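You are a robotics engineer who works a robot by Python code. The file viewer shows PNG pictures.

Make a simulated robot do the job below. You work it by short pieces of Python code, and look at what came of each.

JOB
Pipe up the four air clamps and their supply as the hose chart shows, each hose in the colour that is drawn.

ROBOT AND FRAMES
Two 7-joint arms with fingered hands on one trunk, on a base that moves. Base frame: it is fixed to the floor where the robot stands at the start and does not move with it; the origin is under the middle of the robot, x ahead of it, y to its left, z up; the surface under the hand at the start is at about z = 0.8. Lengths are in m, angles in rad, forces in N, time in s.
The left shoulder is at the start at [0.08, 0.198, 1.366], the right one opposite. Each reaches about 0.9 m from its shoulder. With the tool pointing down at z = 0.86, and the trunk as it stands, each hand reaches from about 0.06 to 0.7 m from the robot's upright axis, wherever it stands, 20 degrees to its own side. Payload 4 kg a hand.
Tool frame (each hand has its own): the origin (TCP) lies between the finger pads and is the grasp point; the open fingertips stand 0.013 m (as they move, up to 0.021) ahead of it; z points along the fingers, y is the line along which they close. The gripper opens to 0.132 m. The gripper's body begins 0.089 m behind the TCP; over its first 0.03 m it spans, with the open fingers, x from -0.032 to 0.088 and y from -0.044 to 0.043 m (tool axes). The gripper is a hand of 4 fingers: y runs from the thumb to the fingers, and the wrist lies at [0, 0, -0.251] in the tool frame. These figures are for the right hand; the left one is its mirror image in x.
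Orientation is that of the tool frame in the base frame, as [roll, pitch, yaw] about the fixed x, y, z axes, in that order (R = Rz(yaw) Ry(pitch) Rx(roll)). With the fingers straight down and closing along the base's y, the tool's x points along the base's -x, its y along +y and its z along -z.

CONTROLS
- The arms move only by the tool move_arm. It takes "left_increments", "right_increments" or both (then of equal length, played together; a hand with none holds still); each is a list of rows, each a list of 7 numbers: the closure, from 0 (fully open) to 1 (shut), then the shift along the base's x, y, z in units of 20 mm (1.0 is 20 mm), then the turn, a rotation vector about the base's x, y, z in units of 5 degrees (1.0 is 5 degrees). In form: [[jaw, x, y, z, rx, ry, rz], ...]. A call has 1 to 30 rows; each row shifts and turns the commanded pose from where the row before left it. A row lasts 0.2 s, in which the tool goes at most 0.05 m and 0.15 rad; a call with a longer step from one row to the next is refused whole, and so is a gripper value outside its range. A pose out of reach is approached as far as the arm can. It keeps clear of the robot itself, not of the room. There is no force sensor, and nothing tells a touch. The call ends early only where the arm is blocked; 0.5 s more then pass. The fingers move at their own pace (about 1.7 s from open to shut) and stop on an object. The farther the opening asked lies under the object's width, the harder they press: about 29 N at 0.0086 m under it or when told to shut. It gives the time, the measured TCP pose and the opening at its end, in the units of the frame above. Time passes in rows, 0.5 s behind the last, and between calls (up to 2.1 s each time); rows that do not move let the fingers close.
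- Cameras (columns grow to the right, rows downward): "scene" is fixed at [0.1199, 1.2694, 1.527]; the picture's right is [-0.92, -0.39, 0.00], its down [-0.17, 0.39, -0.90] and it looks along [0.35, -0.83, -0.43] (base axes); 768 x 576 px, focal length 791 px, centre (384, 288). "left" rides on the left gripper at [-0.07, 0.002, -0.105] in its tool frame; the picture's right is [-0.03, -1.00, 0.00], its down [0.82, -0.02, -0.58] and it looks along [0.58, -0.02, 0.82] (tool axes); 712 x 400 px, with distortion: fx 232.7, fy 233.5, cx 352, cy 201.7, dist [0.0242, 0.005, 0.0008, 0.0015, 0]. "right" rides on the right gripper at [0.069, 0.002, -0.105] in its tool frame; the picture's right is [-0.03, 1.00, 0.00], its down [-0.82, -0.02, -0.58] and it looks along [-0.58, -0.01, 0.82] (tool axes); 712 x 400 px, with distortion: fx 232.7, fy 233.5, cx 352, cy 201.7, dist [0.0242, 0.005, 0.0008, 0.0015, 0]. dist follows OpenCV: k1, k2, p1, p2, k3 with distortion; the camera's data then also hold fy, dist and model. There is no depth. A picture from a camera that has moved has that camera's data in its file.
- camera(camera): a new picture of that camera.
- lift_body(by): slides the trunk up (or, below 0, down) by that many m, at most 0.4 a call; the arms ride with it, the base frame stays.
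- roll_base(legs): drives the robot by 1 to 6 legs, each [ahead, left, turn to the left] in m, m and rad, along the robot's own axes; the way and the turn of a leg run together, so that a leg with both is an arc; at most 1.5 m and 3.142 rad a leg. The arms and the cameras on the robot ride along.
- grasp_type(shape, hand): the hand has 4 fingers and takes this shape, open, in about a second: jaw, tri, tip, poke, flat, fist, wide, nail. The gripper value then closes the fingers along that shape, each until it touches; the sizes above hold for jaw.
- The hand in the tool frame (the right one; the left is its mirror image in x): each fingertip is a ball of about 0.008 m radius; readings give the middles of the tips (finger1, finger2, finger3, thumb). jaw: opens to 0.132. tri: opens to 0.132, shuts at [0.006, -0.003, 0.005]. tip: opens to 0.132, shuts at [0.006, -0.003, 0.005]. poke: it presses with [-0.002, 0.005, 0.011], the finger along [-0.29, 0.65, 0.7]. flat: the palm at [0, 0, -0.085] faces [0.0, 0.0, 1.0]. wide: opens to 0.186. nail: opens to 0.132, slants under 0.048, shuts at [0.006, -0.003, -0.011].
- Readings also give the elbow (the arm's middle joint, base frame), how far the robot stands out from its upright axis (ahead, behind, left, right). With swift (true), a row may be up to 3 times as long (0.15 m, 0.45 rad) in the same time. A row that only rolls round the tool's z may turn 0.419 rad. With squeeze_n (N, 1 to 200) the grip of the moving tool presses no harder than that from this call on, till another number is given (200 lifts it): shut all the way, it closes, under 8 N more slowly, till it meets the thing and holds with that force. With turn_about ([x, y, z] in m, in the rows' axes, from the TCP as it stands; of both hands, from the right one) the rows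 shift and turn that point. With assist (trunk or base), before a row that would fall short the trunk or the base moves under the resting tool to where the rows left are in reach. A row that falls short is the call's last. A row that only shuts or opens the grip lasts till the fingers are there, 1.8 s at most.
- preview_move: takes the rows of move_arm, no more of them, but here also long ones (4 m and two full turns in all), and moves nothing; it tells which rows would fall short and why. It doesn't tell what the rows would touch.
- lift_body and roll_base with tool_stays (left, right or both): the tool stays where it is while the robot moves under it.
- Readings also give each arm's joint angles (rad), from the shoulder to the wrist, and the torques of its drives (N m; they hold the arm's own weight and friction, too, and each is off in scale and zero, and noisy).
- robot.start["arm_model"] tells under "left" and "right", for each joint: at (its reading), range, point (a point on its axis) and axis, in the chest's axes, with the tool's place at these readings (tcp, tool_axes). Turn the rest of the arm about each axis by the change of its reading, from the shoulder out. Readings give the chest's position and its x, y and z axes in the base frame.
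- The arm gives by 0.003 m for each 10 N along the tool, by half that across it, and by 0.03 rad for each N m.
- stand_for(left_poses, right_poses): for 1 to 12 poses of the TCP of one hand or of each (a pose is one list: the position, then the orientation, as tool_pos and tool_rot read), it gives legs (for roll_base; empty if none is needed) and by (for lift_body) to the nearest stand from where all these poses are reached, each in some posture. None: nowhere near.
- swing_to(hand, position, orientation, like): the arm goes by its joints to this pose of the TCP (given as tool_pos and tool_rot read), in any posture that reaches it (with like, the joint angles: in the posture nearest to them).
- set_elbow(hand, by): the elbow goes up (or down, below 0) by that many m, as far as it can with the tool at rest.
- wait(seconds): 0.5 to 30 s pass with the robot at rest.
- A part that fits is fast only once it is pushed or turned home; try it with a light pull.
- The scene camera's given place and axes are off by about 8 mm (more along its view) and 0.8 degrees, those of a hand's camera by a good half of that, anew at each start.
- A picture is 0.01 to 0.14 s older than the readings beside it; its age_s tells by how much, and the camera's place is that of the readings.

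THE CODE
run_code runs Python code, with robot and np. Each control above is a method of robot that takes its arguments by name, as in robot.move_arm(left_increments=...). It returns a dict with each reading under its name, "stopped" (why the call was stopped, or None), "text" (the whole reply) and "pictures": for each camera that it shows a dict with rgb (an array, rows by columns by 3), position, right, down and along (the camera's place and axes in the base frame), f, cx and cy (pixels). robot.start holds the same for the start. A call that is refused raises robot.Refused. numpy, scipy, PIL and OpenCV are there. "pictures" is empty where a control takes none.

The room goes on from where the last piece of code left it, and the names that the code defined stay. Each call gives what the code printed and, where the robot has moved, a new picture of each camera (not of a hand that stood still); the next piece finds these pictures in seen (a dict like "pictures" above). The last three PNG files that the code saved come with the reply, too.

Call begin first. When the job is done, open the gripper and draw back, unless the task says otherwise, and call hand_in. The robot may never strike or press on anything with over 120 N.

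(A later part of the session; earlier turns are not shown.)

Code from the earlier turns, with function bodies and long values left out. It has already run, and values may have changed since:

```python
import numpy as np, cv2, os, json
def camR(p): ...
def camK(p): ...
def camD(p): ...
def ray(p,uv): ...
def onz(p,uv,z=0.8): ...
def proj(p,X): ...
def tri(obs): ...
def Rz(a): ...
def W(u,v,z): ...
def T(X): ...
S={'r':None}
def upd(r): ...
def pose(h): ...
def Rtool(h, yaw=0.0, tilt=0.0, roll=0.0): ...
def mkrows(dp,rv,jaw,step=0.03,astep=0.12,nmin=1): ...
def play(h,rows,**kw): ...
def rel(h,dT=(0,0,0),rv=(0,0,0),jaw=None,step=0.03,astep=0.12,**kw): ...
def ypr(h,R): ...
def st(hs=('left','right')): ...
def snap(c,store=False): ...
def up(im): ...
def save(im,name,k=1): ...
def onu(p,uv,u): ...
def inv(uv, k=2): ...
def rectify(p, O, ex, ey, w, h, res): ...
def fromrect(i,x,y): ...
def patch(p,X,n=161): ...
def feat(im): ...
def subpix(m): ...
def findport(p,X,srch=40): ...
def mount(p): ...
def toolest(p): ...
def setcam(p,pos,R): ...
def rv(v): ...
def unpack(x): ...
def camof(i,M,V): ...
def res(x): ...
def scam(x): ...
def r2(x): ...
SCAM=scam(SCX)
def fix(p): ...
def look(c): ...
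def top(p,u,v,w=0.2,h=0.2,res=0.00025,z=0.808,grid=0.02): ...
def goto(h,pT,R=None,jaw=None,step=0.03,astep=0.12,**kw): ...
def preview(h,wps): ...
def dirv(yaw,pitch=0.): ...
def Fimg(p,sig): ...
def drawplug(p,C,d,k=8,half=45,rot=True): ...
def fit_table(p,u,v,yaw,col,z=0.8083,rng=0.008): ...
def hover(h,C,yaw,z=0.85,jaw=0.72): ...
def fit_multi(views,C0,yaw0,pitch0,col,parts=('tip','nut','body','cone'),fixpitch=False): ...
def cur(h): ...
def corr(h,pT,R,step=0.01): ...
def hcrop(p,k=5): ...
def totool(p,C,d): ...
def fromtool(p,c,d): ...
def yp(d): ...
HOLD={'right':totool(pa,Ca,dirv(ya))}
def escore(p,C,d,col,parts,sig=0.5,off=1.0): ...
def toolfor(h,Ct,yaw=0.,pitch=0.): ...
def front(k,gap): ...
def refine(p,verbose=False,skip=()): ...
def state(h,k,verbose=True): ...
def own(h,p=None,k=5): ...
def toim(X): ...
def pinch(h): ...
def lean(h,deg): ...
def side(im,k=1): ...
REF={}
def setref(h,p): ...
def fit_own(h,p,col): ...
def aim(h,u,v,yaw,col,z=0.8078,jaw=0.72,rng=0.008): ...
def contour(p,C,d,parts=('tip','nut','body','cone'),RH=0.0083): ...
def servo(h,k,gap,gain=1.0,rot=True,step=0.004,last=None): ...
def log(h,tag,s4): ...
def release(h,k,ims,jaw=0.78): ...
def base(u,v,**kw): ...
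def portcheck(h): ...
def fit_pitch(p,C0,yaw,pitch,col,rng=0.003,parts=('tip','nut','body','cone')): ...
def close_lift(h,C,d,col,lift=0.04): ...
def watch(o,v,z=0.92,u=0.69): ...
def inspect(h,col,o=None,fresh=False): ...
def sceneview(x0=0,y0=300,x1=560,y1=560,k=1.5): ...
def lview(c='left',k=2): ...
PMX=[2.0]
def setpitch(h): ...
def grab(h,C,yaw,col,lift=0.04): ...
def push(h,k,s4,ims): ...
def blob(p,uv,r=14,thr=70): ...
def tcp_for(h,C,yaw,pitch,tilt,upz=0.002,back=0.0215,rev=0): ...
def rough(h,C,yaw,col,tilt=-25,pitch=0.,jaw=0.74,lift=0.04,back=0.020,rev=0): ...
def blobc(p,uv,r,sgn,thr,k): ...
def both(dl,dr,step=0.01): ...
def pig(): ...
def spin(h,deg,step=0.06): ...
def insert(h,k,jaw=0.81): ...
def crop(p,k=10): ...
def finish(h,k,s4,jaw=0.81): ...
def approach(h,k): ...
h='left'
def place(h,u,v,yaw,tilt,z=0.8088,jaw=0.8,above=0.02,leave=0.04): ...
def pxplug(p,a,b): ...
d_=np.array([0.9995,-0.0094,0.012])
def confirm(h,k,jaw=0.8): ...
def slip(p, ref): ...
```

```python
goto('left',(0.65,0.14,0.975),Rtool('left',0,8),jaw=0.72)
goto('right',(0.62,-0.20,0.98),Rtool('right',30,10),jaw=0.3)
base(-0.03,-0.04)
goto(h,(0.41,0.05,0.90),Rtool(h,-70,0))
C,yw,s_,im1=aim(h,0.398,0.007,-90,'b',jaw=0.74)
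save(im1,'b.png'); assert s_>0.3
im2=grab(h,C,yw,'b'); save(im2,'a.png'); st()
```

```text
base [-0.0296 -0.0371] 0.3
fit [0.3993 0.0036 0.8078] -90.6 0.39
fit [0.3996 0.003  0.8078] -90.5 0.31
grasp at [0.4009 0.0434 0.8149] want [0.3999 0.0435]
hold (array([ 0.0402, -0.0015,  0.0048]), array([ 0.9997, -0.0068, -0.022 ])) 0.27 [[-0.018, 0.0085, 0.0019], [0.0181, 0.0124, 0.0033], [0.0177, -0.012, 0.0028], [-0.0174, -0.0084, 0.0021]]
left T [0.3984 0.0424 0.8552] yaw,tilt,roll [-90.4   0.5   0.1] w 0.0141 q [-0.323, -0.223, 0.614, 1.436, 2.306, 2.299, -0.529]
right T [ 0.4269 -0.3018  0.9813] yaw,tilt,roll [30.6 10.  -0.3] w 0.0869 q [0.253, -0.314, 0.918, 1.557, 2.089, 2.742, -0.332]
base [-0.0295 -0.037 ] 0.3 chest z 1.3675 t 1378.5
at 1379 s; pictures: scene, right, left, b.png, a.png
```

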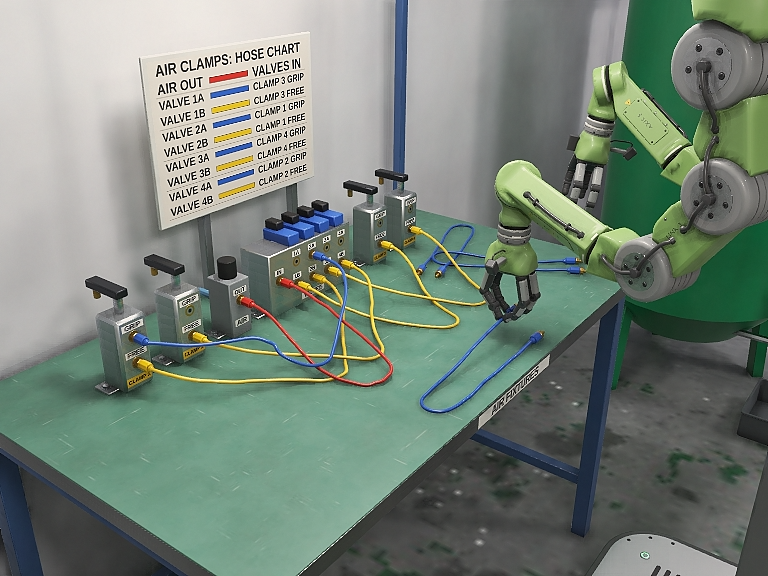

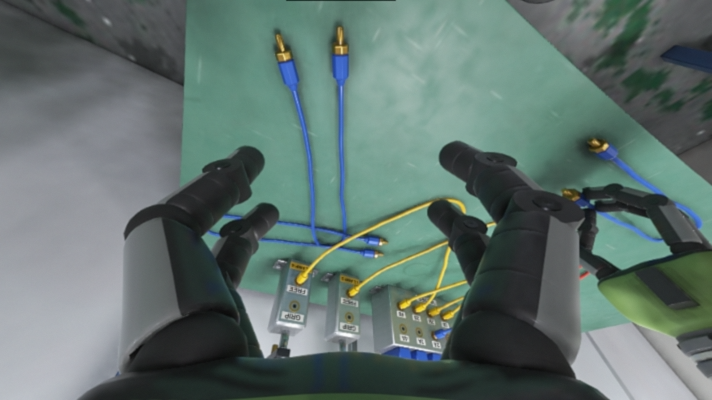

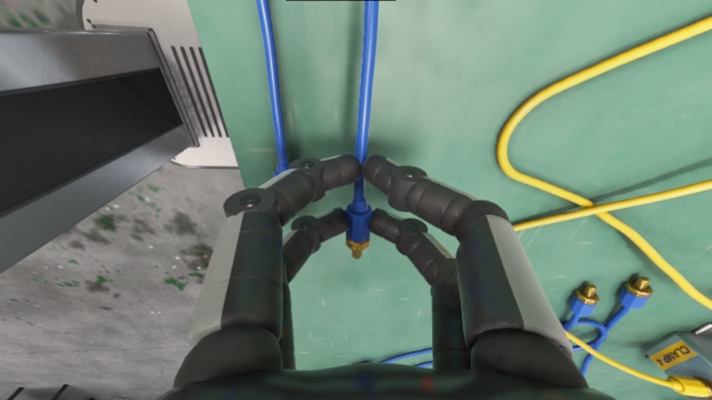

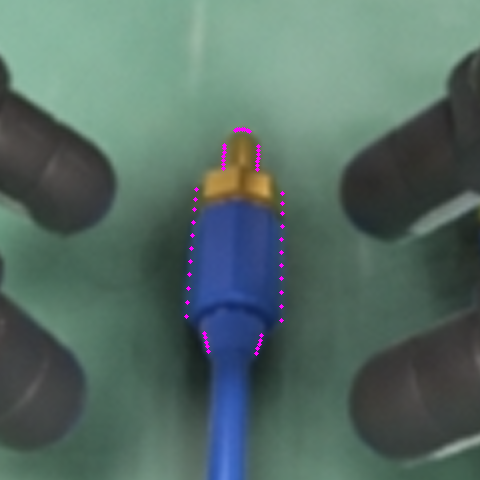

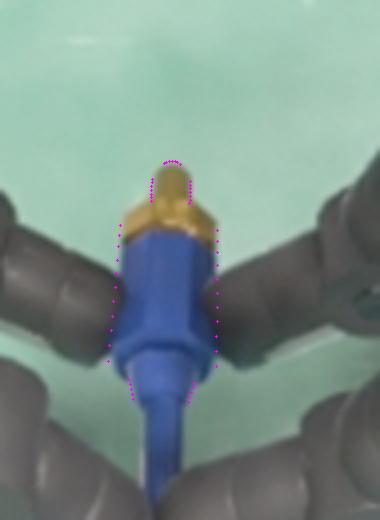

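```python
goto(h,(0.47,0.06,0.90),Rtool(h,-75,0),step=0.02)
goto(h,(0.56,0.11,0.96),Rtool(h,-45,4),step=0.02)
i1=sceneview(60,220,620,480,1.5)
base(0.06,0.10)
goto(h,(0.67,0.27,0.97),Rtool(h,-15,6),step=0.02)
save(np.vstack([i1,sceneview(60,220,620,480,1.5)]),'a.png'); st()
```

```text
base [0.0635 0.1018] 0.1
left T [0.6689 0.2702 0.9713] yaw,tilt,roll [-15.1   5.8   0.2] w 0.014 q [-0.049, 0.372, 0.468, 1.169, 2.213, 2.452, 0.412]
right T [ 0.5201 -0.1609  0.9814] yaw,tilt,roll [30.7 10.  -0.2] w 0.0869 q [0.255, -0.318, 0.92, 1.56, 2.089, 2.744, -0.332]
base [0.0634 0.1017] 0.1 chest z 1.3674 t 1390.1
at 1390 s; pictures: scene, right, left, a.png
```

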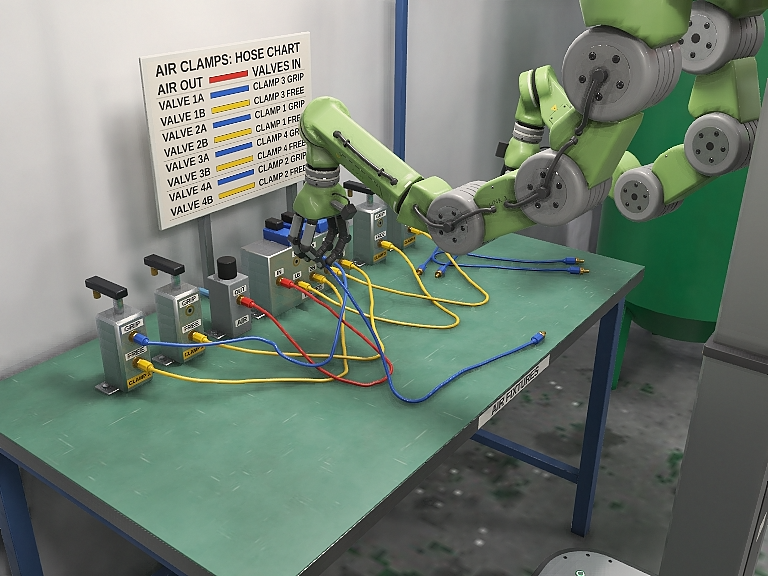

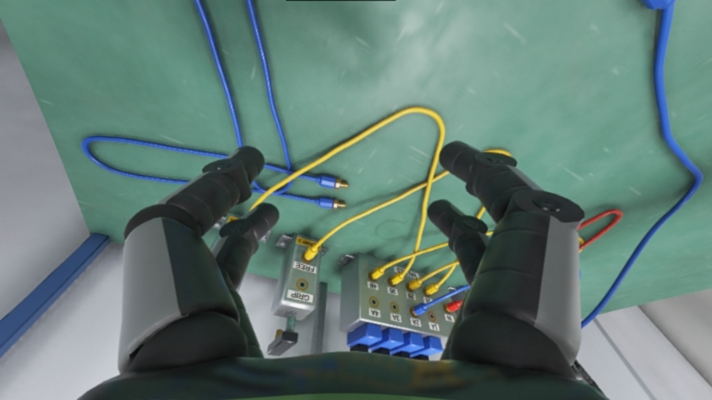

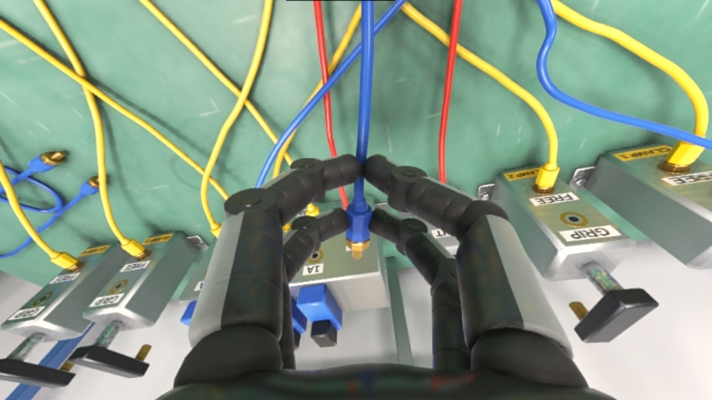

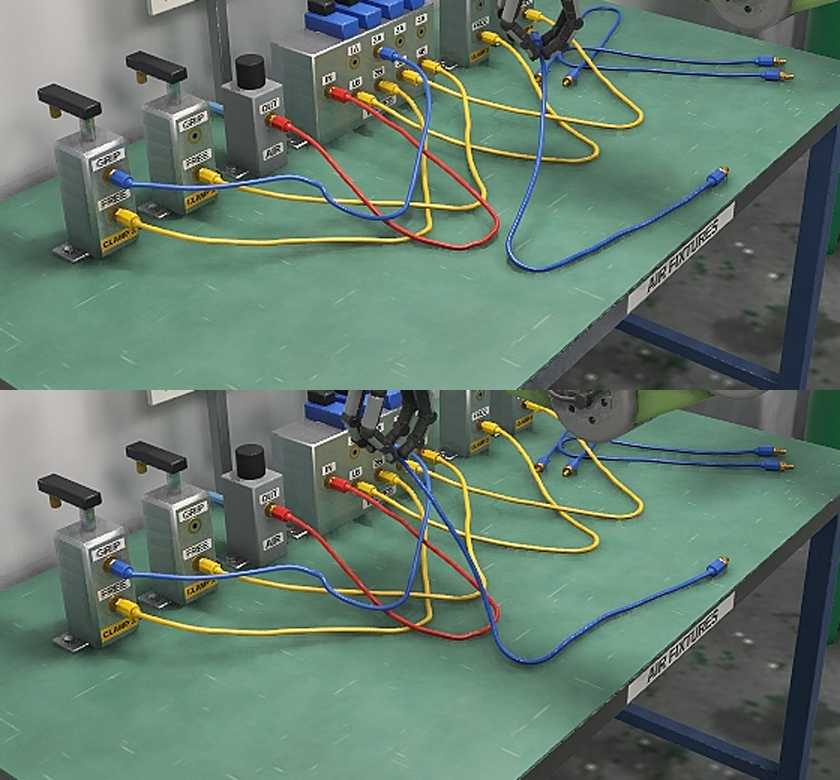

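```python
goto(h,(0.60,0.22,0.97),Rtool(h,-5,6),step=0.02) if False else None
base(0.167,0.25,tool_stays='left')
goto(h,(0.68,0.36,0.965),Rtool(h,0,4),step=0.02)
base(0.167,0.34)
goto(h,(0.675,0.44,0.95),Rtool(h,0,0),step=0.02)
watch('right',0.44,z=0.925,u=0.70)
save(inspect(h,'b'),'a.png'); st()
```

```text
base [0.1676 0.2488] 0.6
base [0.17   0.3365] 0.5
inspect: tip change mm [-1.4 -0.4  0.3] yaw,pitch [0.6 1.6] -> 0.1 -0.5 score 0.36 slip [-1.01 -0.25  0.51]
hold (array([ 0.0388, -0.0012,  0.0041]), array([0.9999, 0.0008, 0.015 ]))
left T [0.6747 0.4394 0.9491] yaw,tilt,roll [ 0.1  0.4 -0. ] w 0.014 q [-0.236, 0.052, 0.674, 1.306, 1.962, 2.733, 0.618]
right T [0.7001 0.2994 0.9243] yaw,tilt,roll [90.1 15.3 -0.1] w 0.0869 q [-0.195, 0.127, 0.583, 1.213, 2.534, 2.353, -0.588]
base [0.1701 0.3362] 0.5 chest z 1.368 t 1404.4
at 1404 s; pictures: scene, right, left, a.png
```

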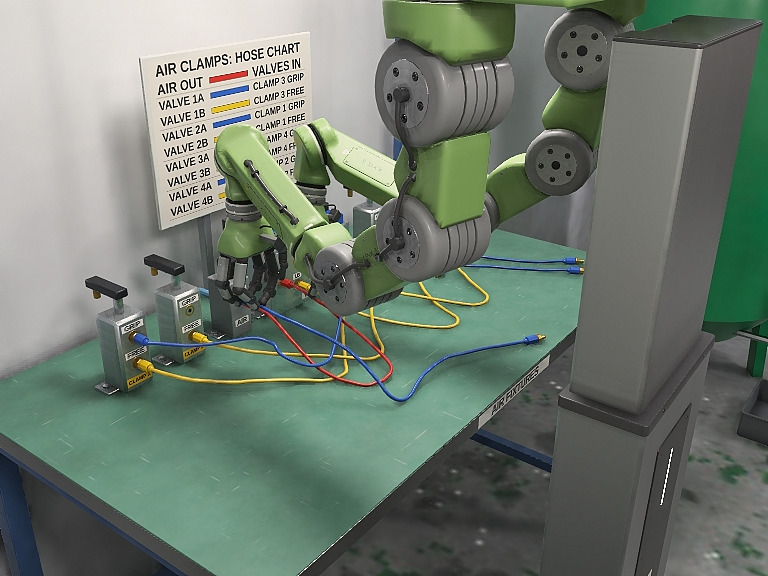

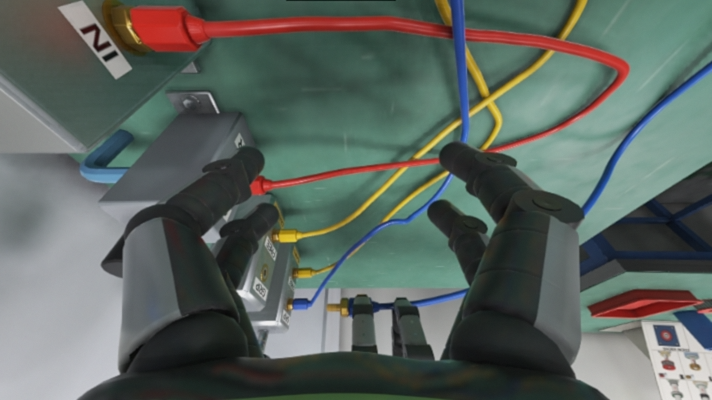

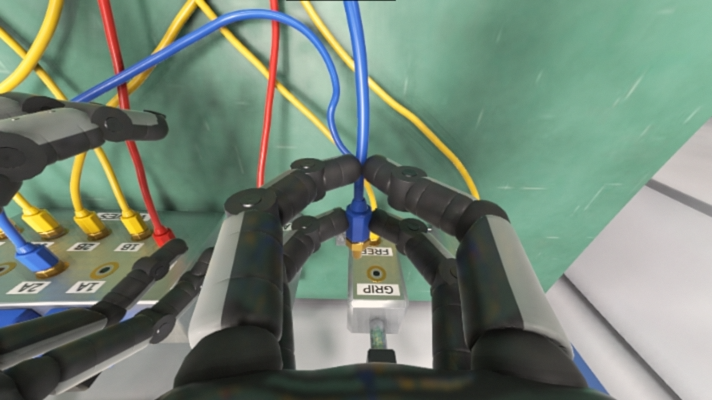

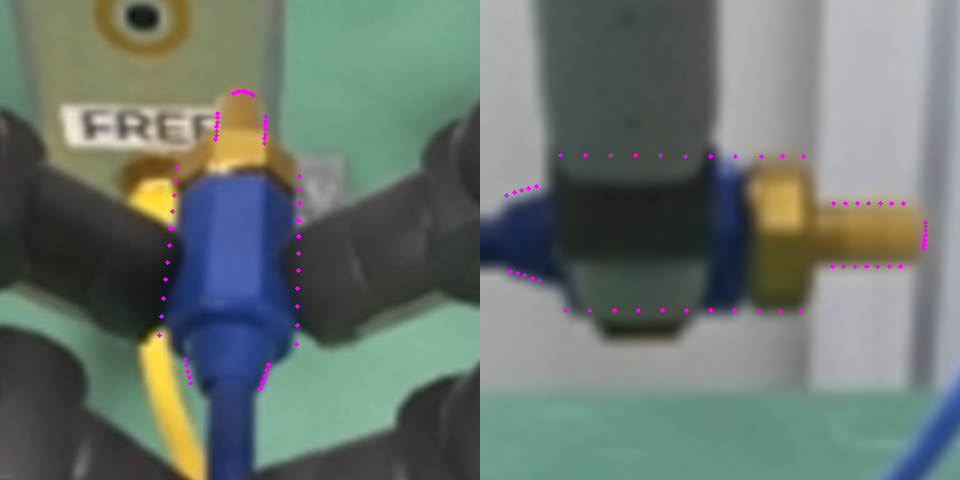

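```python
d_=np.array([0.9999,-0.003,0.005]); HOLD[h]=(np.array([0.0389,-0.0014,0.0043]),d_/np.linalg.norm(d_)); setref(h,look(h))
rel('right',(-0.03,-0.04,0.04))
PMX[0]=1.0
print(insert(h,'C2G',jaw=0.78)); st()
```

```text
way [array([0.16, 0.03, 0.95]), array([ 0.13, -0.27,  0.94])]
20     tip [-18.6   0.2  -1.6] yp [-0.   0.3] slip [0.04 0.05 0.97] tq 13.01 -0.25
0.012  tip [-11.1  -0.   -0.3] yp [-0.1  0.3] slip [-0.06  0.01  0.99] tq 13.15 -0.19
0.006  tip [-6.1  0.7 -0.2] yp [-0.1  0.4] slip [-0.04 -0.02  0.98] tq 14.22 -0.14
0.0025 tip [-2.8  1.2 -0.5] yp [-0.1  0.3] slip [-0.01  0.02  0.99] tq 13.55 -0.16
again  tip [-1.9  0.7  1.9] yp [-0.   0.3] slip [-0.01  0.02  1.  ] tq 14.09 -0.3
total slip [ 0.21 -0.16]
c2:1.9(-1.0,-0.4)s-0.2 t15 | c6:4.8(-0.9,-0.2)s-0.5 t17 | c10:6.9(0.6,-0.8)s-0.8 t17 | c13:9.3(-0.0,-1.5)s-0.9 t20 | c16:12.2(0.9,-1.1)s-0.9 t20 | c18:13.9(0.1,-1.8)s-0.8 t20 | c20:13.7(0.3,-0.9)s-0.8 t21 | pull:12.4(-0.5,0.4)s0.3 t12
depth 13.1 OK
True
left T [0.7327 0.4633 0.9692] yaw,tilt,roll [-0.4  0.7 -0.1] w 0.0298 q [-0.159, 0.276, 0.572, 1.164, 2.028, 2.66, 0.599]
right T [0.6675 0.2584 0.9642] yaw,tilt,roll [90.2 15.2 -0. ] w 0.0869 q [-0.113, -0.07, 0.822, 1.285, 2.342, 2.627, -0.841]
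base [0.1701 0.3362] 0.5 chest z 1.3685 t 1423.4
at 1423 s; pictures: scene, right, left, a.png
```

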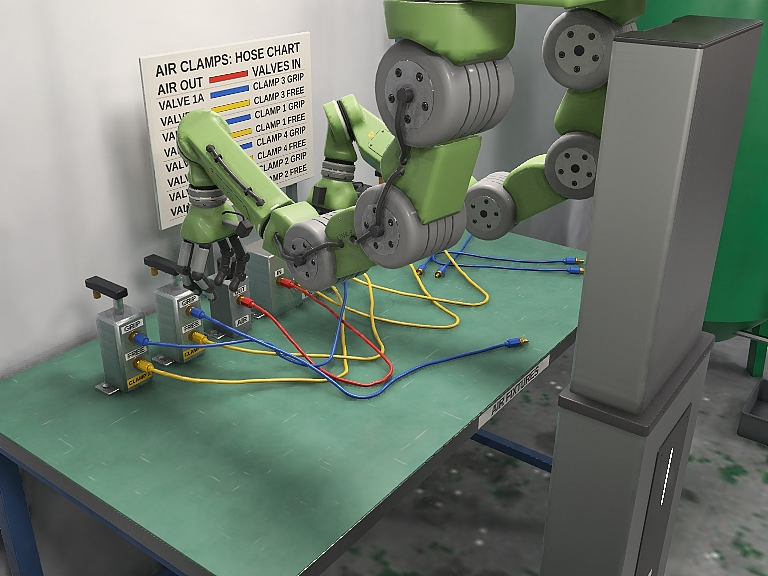

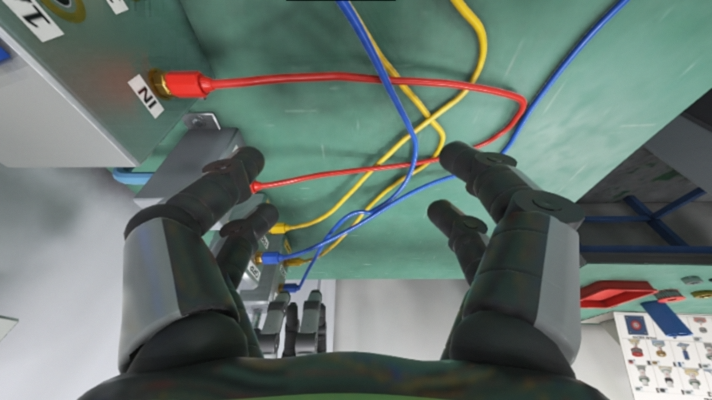

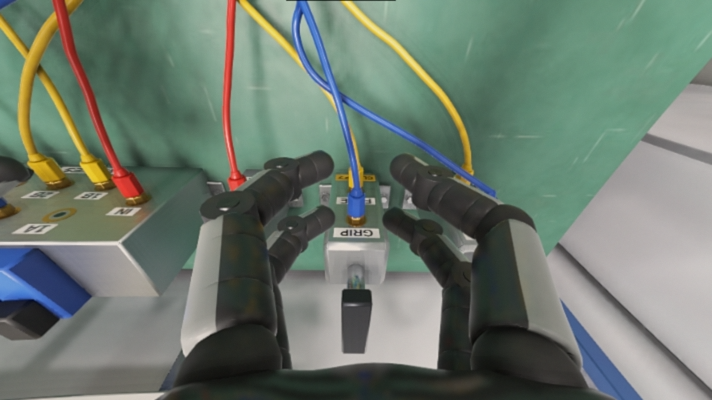

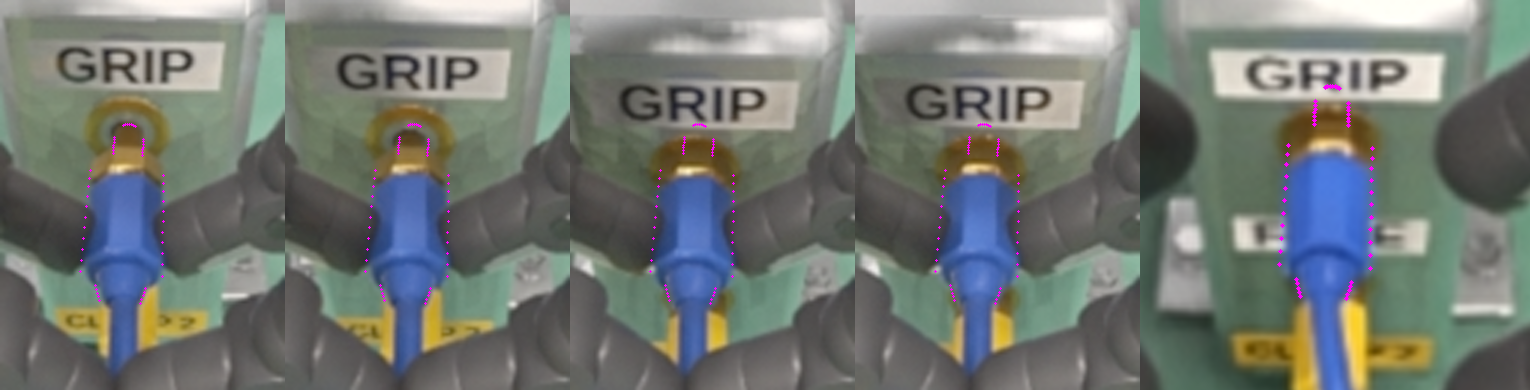

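```python
goto('left',(0.65,0.46,0.98),Rtool('left',0,8),jaw=0.72)
goto('right',(0.63,0.12,0.99),Rtool('right',30,10),jaw=0.3)
u_,v_,y_=pxplug(SCAM,(523,341),(505,345)); print(u_,v_,y_)
base(-0.04,-0.03)
goto(h,(0.40,0.08,0.92),Rtool(h,-70,0))
goto(h,(u_+0.015,v_+0.037,0.88),Rtool(h,y_,0)); upd(robot.wait(seconds=0.5))
save(top(look(h),u_,v_+0.02,0.2,0.16,0.00025),'a.png'); st()
```

```text
0.35626604274552504 0.05256714029958422 -119.65988750934675
base [-0.0535 -0.0256] -0.1
left T [0.3693 0.0911 0.8809] yaw,tilt,roll [-119.5    0.2   -0.4] w 0.0374 q [-0.248, -0.368, 0.812, 1.398, 2.274, 2.34, -1.134]
right T [ 0.4124 -0.24    0.9927] yaw,tilt,roll [29.4  9.9 -0.1] w 0.0869 q [0.124, -0.342, 0.951, 1.543, 2.114, 2.691, -0.154]
base [-0.0535 -0.0258] -0.1 chest z 1.3767 t 1435.4
at 1435 s; pictures: scene, right, left, a.png
```

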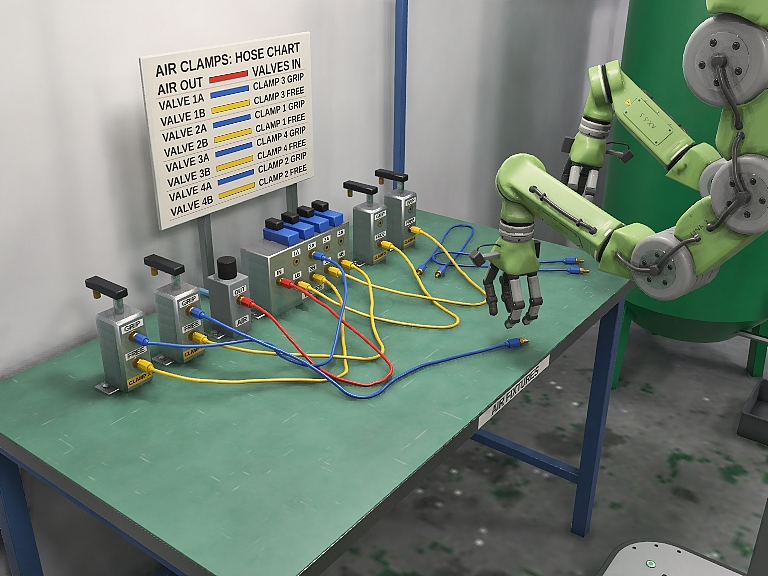

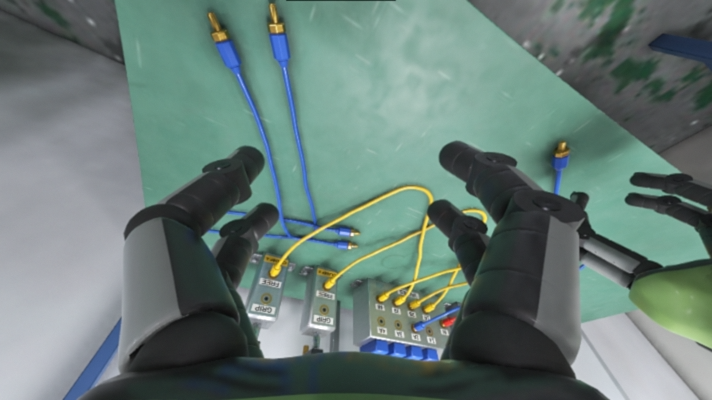

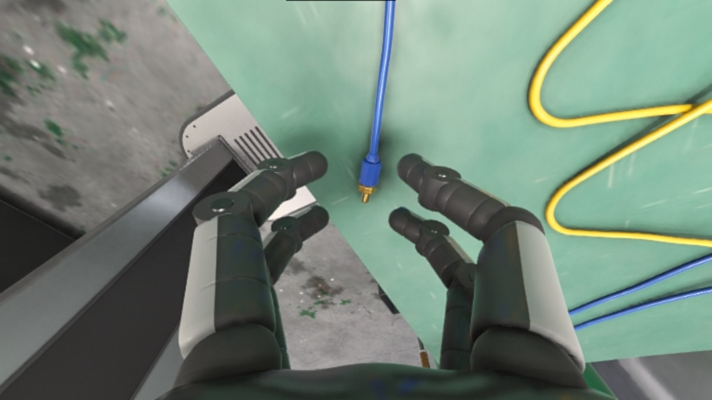

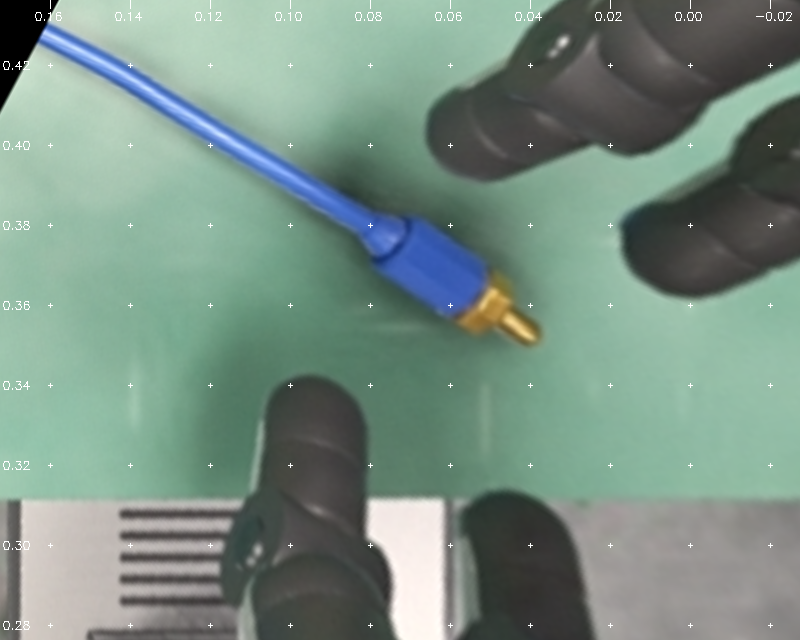

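```python
C,yw,s_,im1=aim(h,0.359,0.050,-124,'b',jaw=0.74)
save(im1,'b.png'); assert s_>0.28
im2=grab(h,C,yw,'b'); save(im2,'c.png')
goto(h,(0.42,0.06,0.91),Rtool(h,-95,0),step=0.02)
goto(h,(0.46,0.03,0.95),Rtool(h,-55,0),step=0.02)
base(0.167,-0.02)
goto(h,(0.665,0.0,0.945),Rtool(h,0,0),step=0.02)
watch('right',0.0,z=0.92,u=0.69)
HB=HOLD[h]
save(inspect(h,'b'),'a.png'); st()
```

```text
fit [0.3596 0.0484 0.8078] -123.9 0.45
fit [0.3588 0.0496 0.8078] -124.7 0.36
grasp at [0.3817 0.0819 0.8154] want [0.3819 0.0829]
hold (array([ 0.04  , -0.0014,  0.0048]), array([ 0.9995, -0.0216, -0.022 ])) 0.34 [[-0.0183, 0.0095, 0.0064], [0.0179, 0.0128, 0.0034], [0.0177, -0.0119, 0.0041], [-0.0174, -0.0061, 0.0063]]
base [ 0.1778 -0.0163] 0.3
inspect: tip change mm [-0.7 -0.   1. ] yaw,pitch [1.3 1.2] -> 1.5 4.5 score 0.37 slip [1.09 0.67 0.43]
hold (array([ 0.0393, -0.0013,  0.0046]), array([ 0.9966, -0.0251, -0.0785]))
left T [0.664  0.0012 0.9453] yaw,tilt,roll [0.  0.  0.1] w 0.0 q [-0.424, 0.129, 0.569, 1.326, 1.958, 2.733, 0.813]
right T [ 0.6905 -0.1386  0.9218] yaw,tilt,roll [90.1 14.9  0.2] w 0.0869 q [-0.017, -0.023, 0.747, 1.189, 2.48, 2.436, -0.829]
base [ 0.1777 -0.0163] 0.3 chest z 1.3692 t 1455.5
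at 1455 s; pictures: scene, right, left, b.png, c.png, a.png
```

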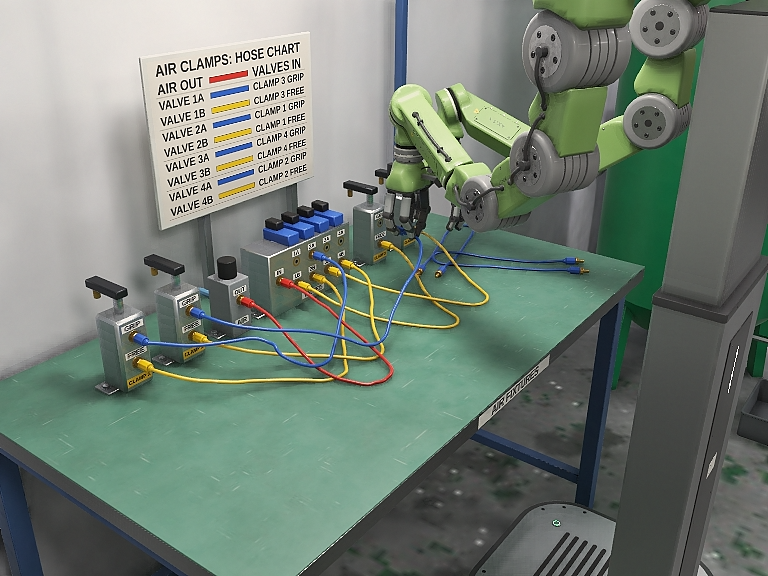

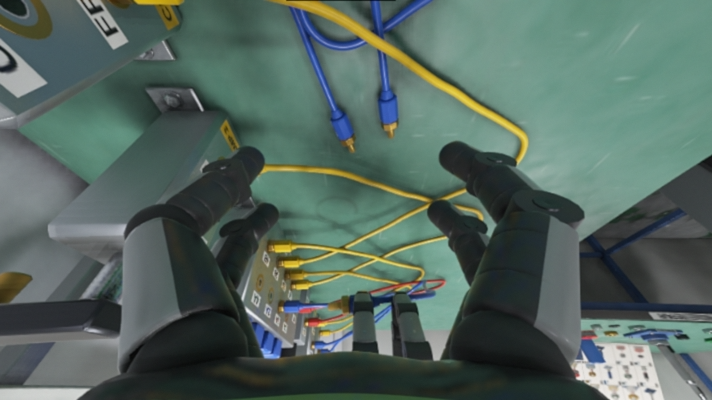

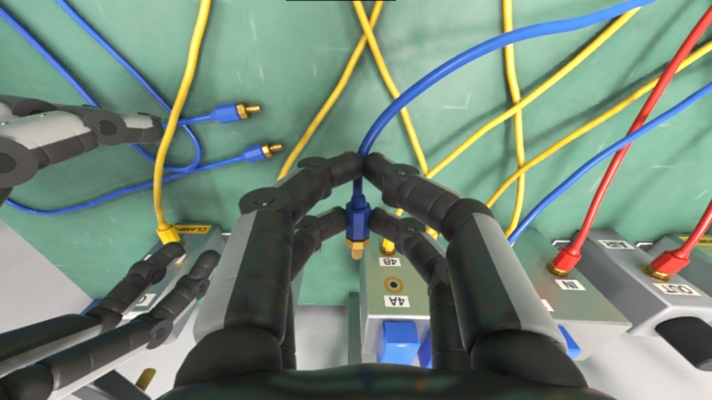

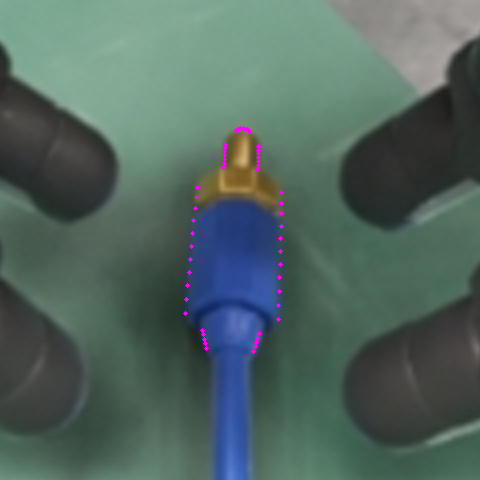

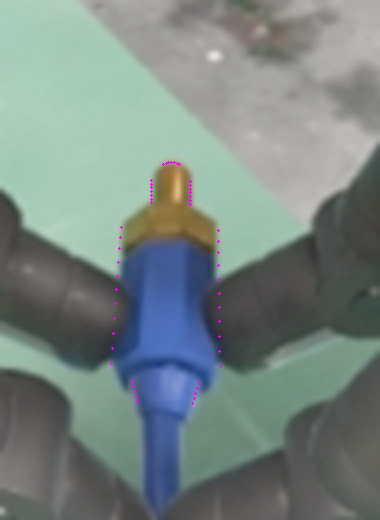

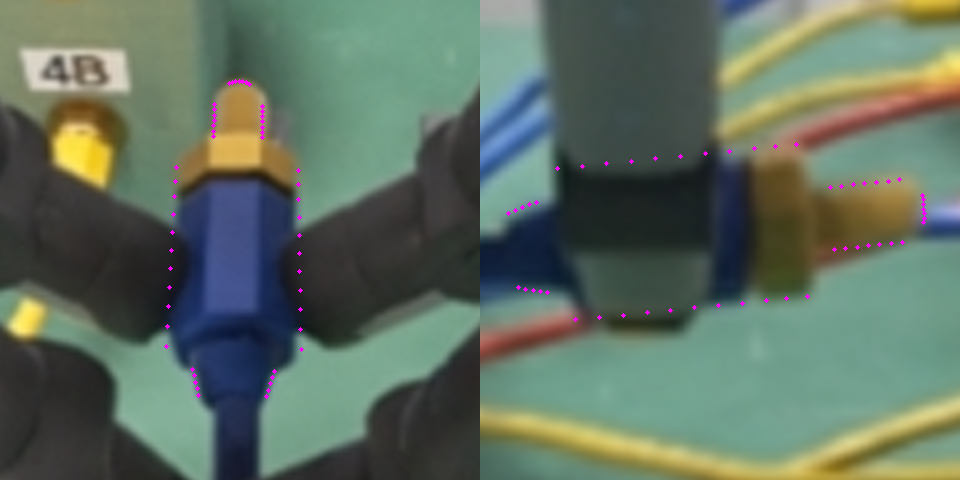

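```python
H1=HOLD[h]
rel(h,(0,0,0.015)); rel('right',(-0.02,0,-0.008)); upd(robot.wait(seconds=0.5))
save(inspect(h,'b'),'a.png'); print(H1)
```

```text
inspect: tip change mm [ 0.7  0.  -0.7] yaw,pitch [1.5 4.5] -> 1.5 4.0 score 0.32 slip [-0.02 -0.06  0.99]
hold (array([ 0.04  , -0.0014,  0.0052]), array([ 0.9972, -0.0257, -0.0697]))
(array([ 0.0393, -0.0013,  0.0046]), array([ 0.9966, -0.0251, -0.0785]))
at 1458 s; pictures: scene, right, left, a.png
```

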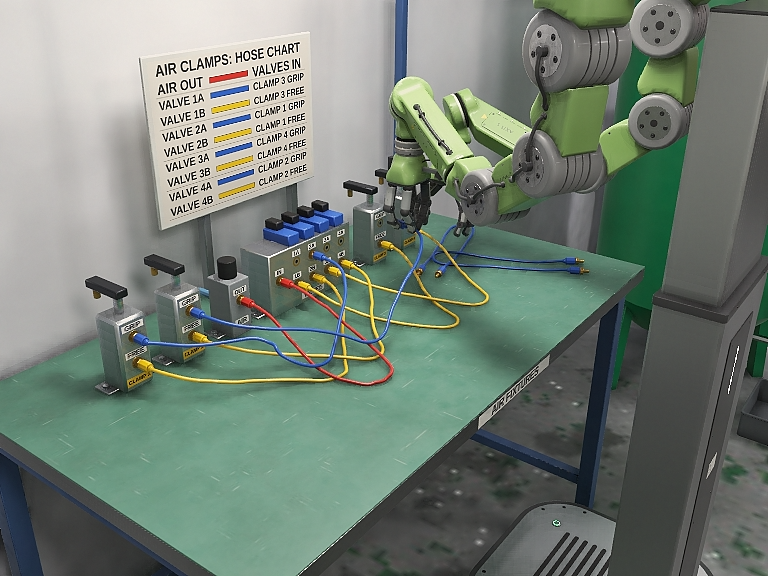

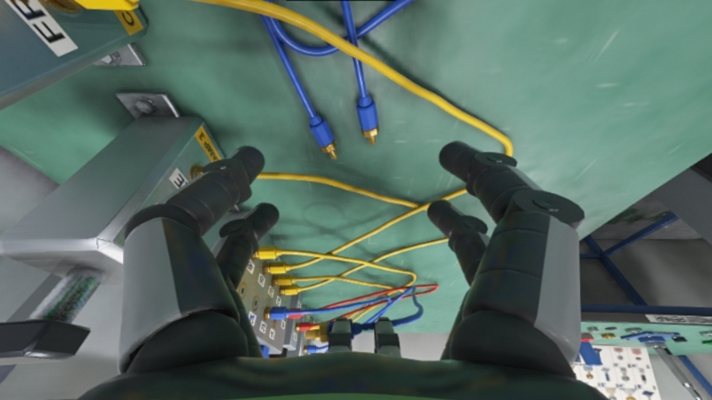

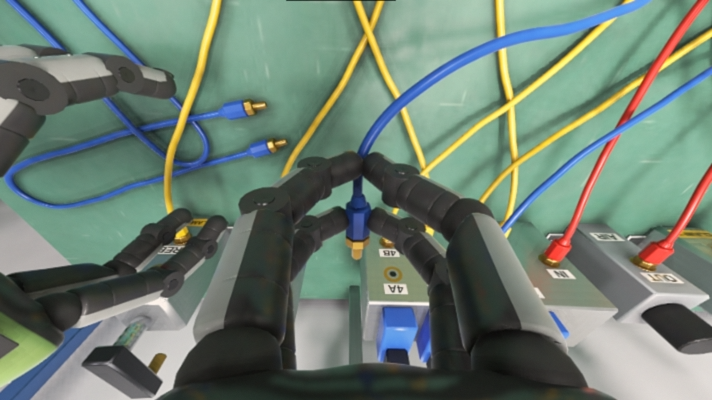

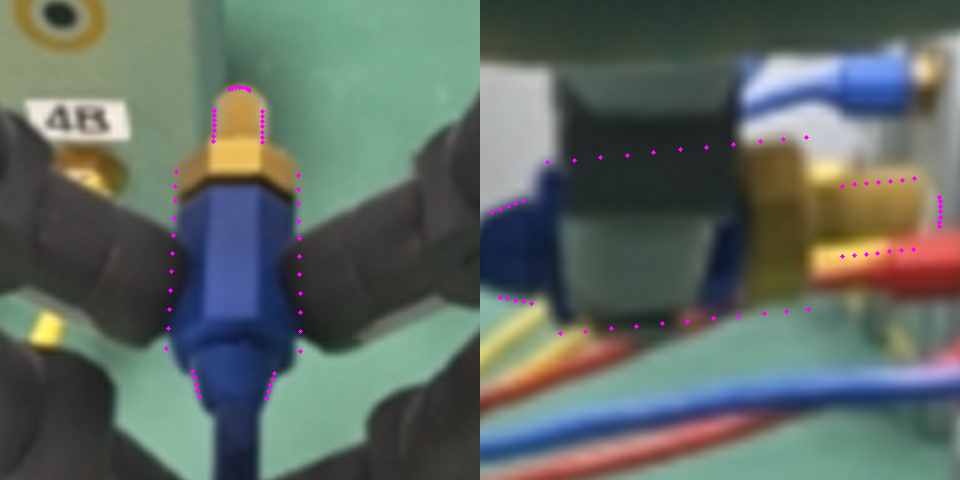

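```python
d_=np.array([0.9962,-0.0251,-0.085]); HOLD[h]=(np.array([0.0390,-0.0013,0.0044]),d_/np.linalg.norm(d_)); setref(h,look(h))
rel('right',(-0.02,-0.04,0.04))
PMX[0]=2.0
print(insert(h,'4A',jaw=0.78)); st()
```

```text
way [array([-0.5 ,  0.08,  0.75]), array([ 0.24, -0.11,  0.74])]
20     tip [-21.5  -0.8  -1.5] yp [-0.2  2. ] slip [-0.02  0.01  0.98] tq 13.54 0.04
0.012  tip [-12.1  -0.6  -0.3] yp [-0.3  2.2] slip [-0.02  0.11  0.98] tq 14.0 -0.13
0.006  tip [-6.7 -1.2 -0.3] yp [-0.2  2.1] slip [0.01 0.05 0.99] tq 14.04 0.08
0.0025 tip [-1.3 -0.6 -1.2] yp [-0.2  2.2] slip [-0.02  0.    0.98] tq 14.55 -0.08
again  tip [-1.4  0.5  0.4] yp [-0.2  2.2] slip [0.01 0.08 0.98] tq 14.34 0.06
total slip [-0.3   0.22]
c3:1.7(-0.3,1.0)s-0.0 t15 | c7:4.5(-0.1,-0.1)s-0.0 t17 | c11:8.0(-0.3,-0.8)s-0.5 t17 | c14:9.0(-0.2,-0.7)s-0.8 t19 | c17:9.7(0.1,-0.2)s-1.0 t21 | c19:10.8(-0.1,-0.2)s-1.4 t22 | c21:14.4(-0.1,-0.1)s-1.1 t21 | c23:14.6(-0.1,-0.1)s-1.1 t22 | pull:13.4(0.6,1.7)s0.5 t12
depth 13.7 OK
True
left T [0.7326 0.0488 0.9719] yaw,tilt,roll [-1.6 -2.5  0. ] w 0.0305 q [-0.272, 0.318, 0.632, 1.011, 2.032, 2.669, 0.696]
right T [ 0.6499 -0.1785  0.9528] yaw,tilt,roll [90.1 15.   0.1] w 0.0869 q [0.08, -0.197, 0.904, 1.3, 2.286, 2.693, -1.1]
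base [ 0.1777 -0.0163] 0.3 chest z 1.3691 t 1476.9
at 1477 s; pictures: scene, right, left, a.png
```

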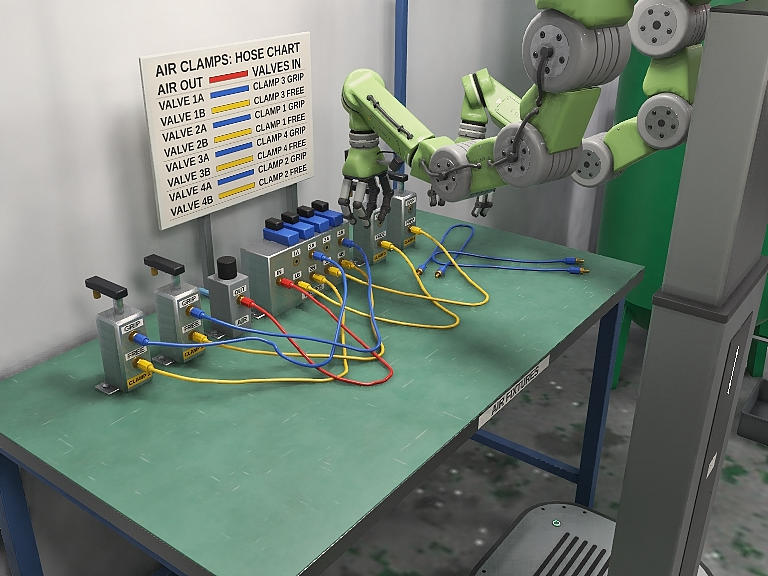

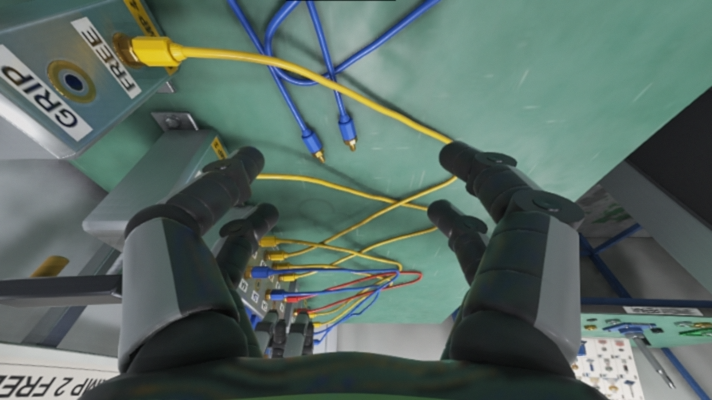

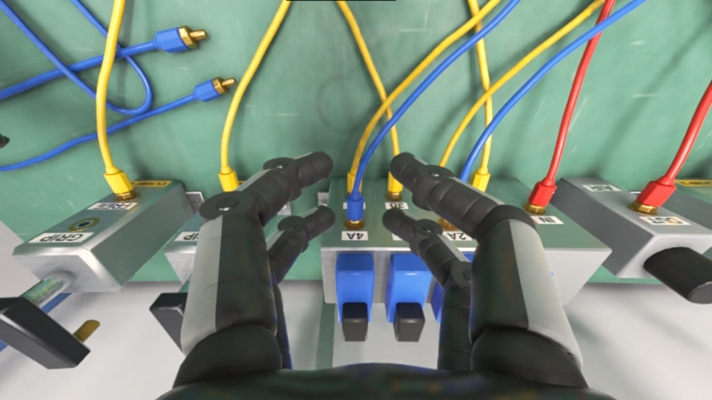

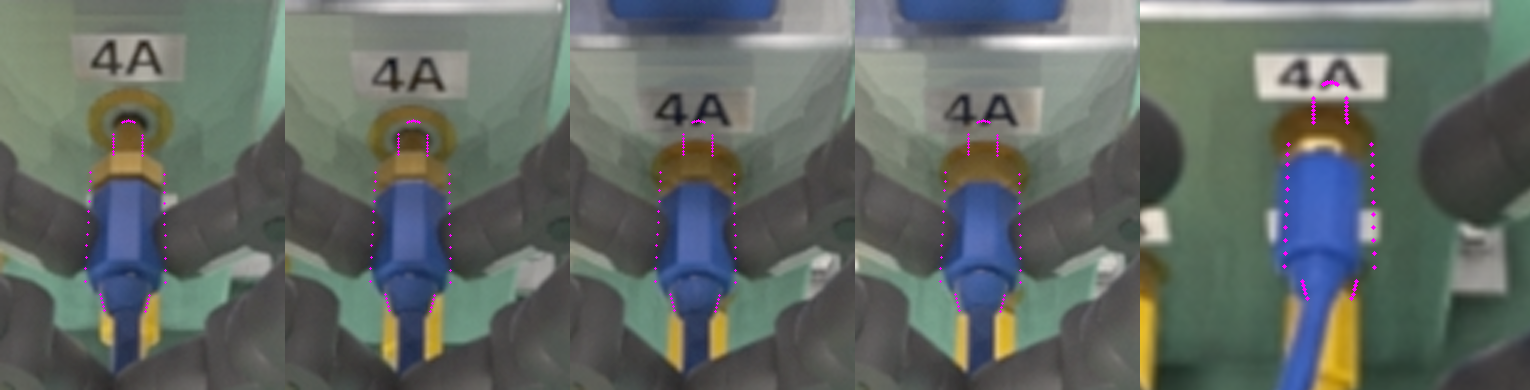

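```python
goto('left',(0.64,0.12,0.98),Rtool('left',0,8),jaw=0.72)
goto('right',(0.62,-0.25,0.93),Rtool('right',0,0),jaw=0.0); upd(robot.wait(seconds=0.5))
pa=look('right')
goto('right',(0.66,-0.29,0.90),Rtool('right',60,0),jaw=0.0); upd(robot.wait(seconds=0.5))
pb=look('right')
save(top(pa,0.68,-0.25,0.45,0.3,0.0004,z=0.805,grid=0.05),'a.png')
save(top(pb,0.70,-0.21,0.24,0.18,0.00025,z=0.805,grid=0.02),'b.png'); st()
```

```text
left T [0.6381 0.1179 0.978 ] yaw,tilt,roll [-0.1  7.6 -0.1] w 0.0374 q [-0.182, -0.241, 0.803, 1.581, 1.976, 2.695, 0.593]
right T [ 0.66   -0.2914  0.9007] yaw,tilt,roll [59.9 -0.2  0.1] w 0.1318 q [0.194, -0.11, 0.735, 1.25, 2.236, 2.391, -0.571]
base [ 0.1777 -0.0163] 0.3 chest z 1.3779 t 1484.7
at 1485 s; pictures: scene, right, left, a.png, b.png
```

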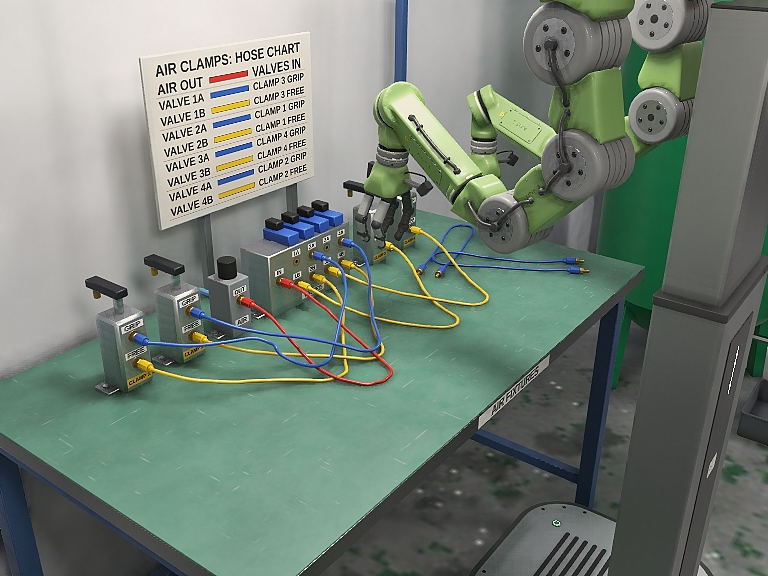

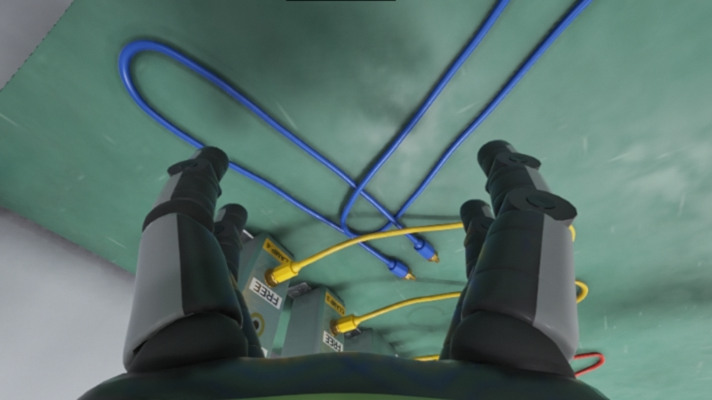

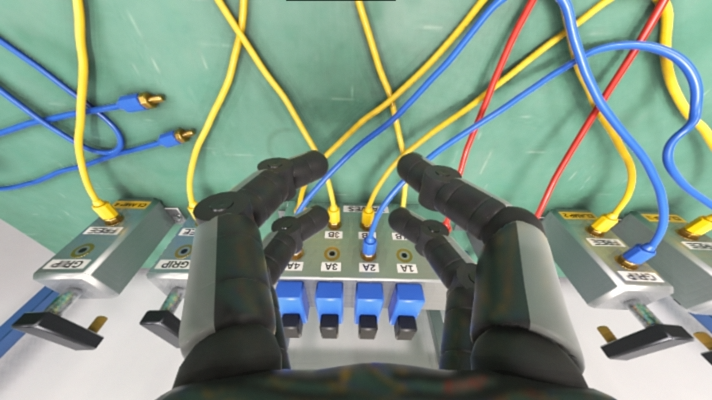

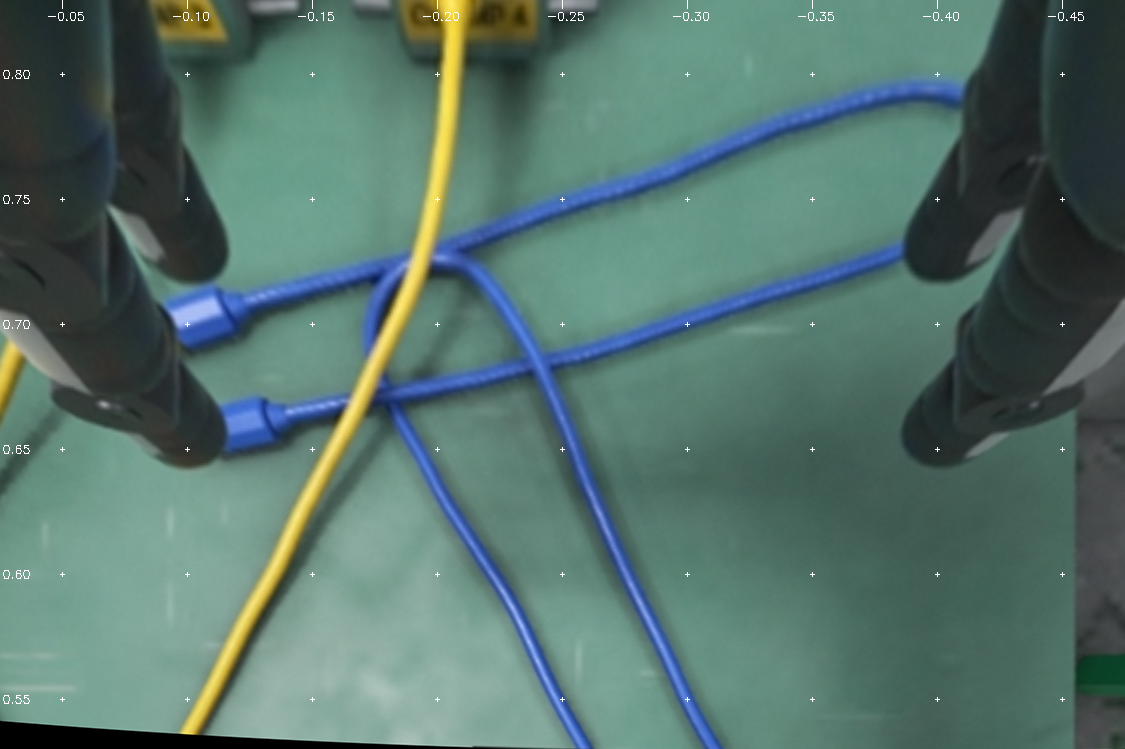

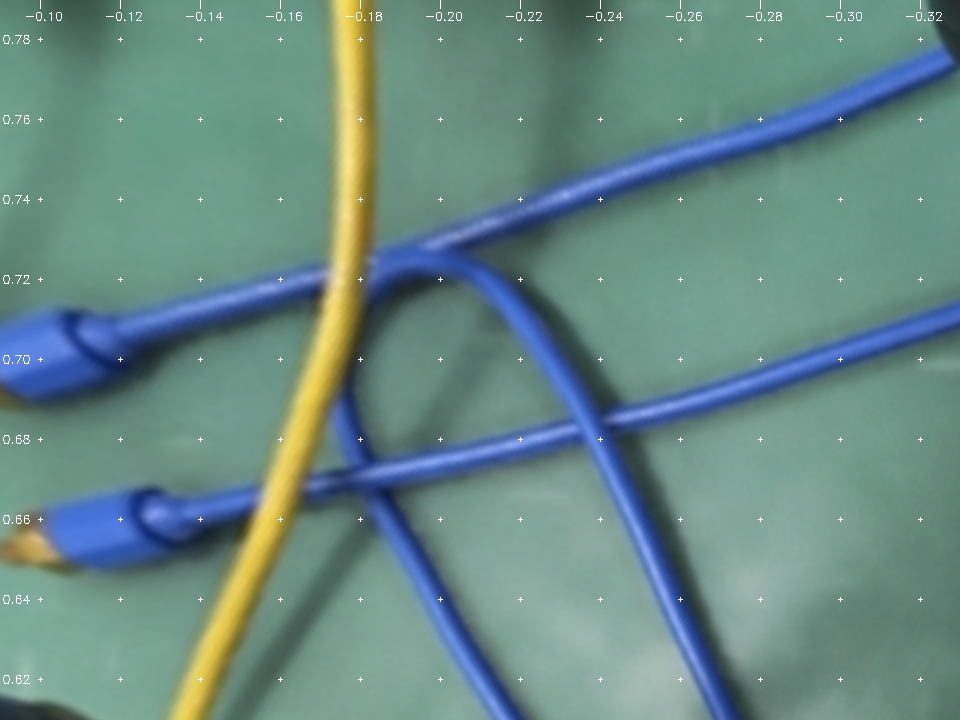

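```python
h='right'; R=Rtool(h,105,0)
goto(h,(0.696,-0.284,0.86),R,jaw=0.8); upd(robot.wait(seconds=0.5))
p=look(h); save(top(p,0.70,-0.26,0.16,0.12,0.0002,z=0.8035,grid=0.02),'b.png'); st(h)
```

```text
right T [ 0.6946 -0.2848  0.8611] yaw,tilt,roll [105.    0.2  -0.1] w 0.0249 q [0.168, 0.031, 0.632, 1.082, 2.388, 2.168, -1.183]
base [ 0.1777 -0.0163] 0.3 chest z 1.3741 t 1487.2
at 1487 s; pictures: scene, right, b.png
```

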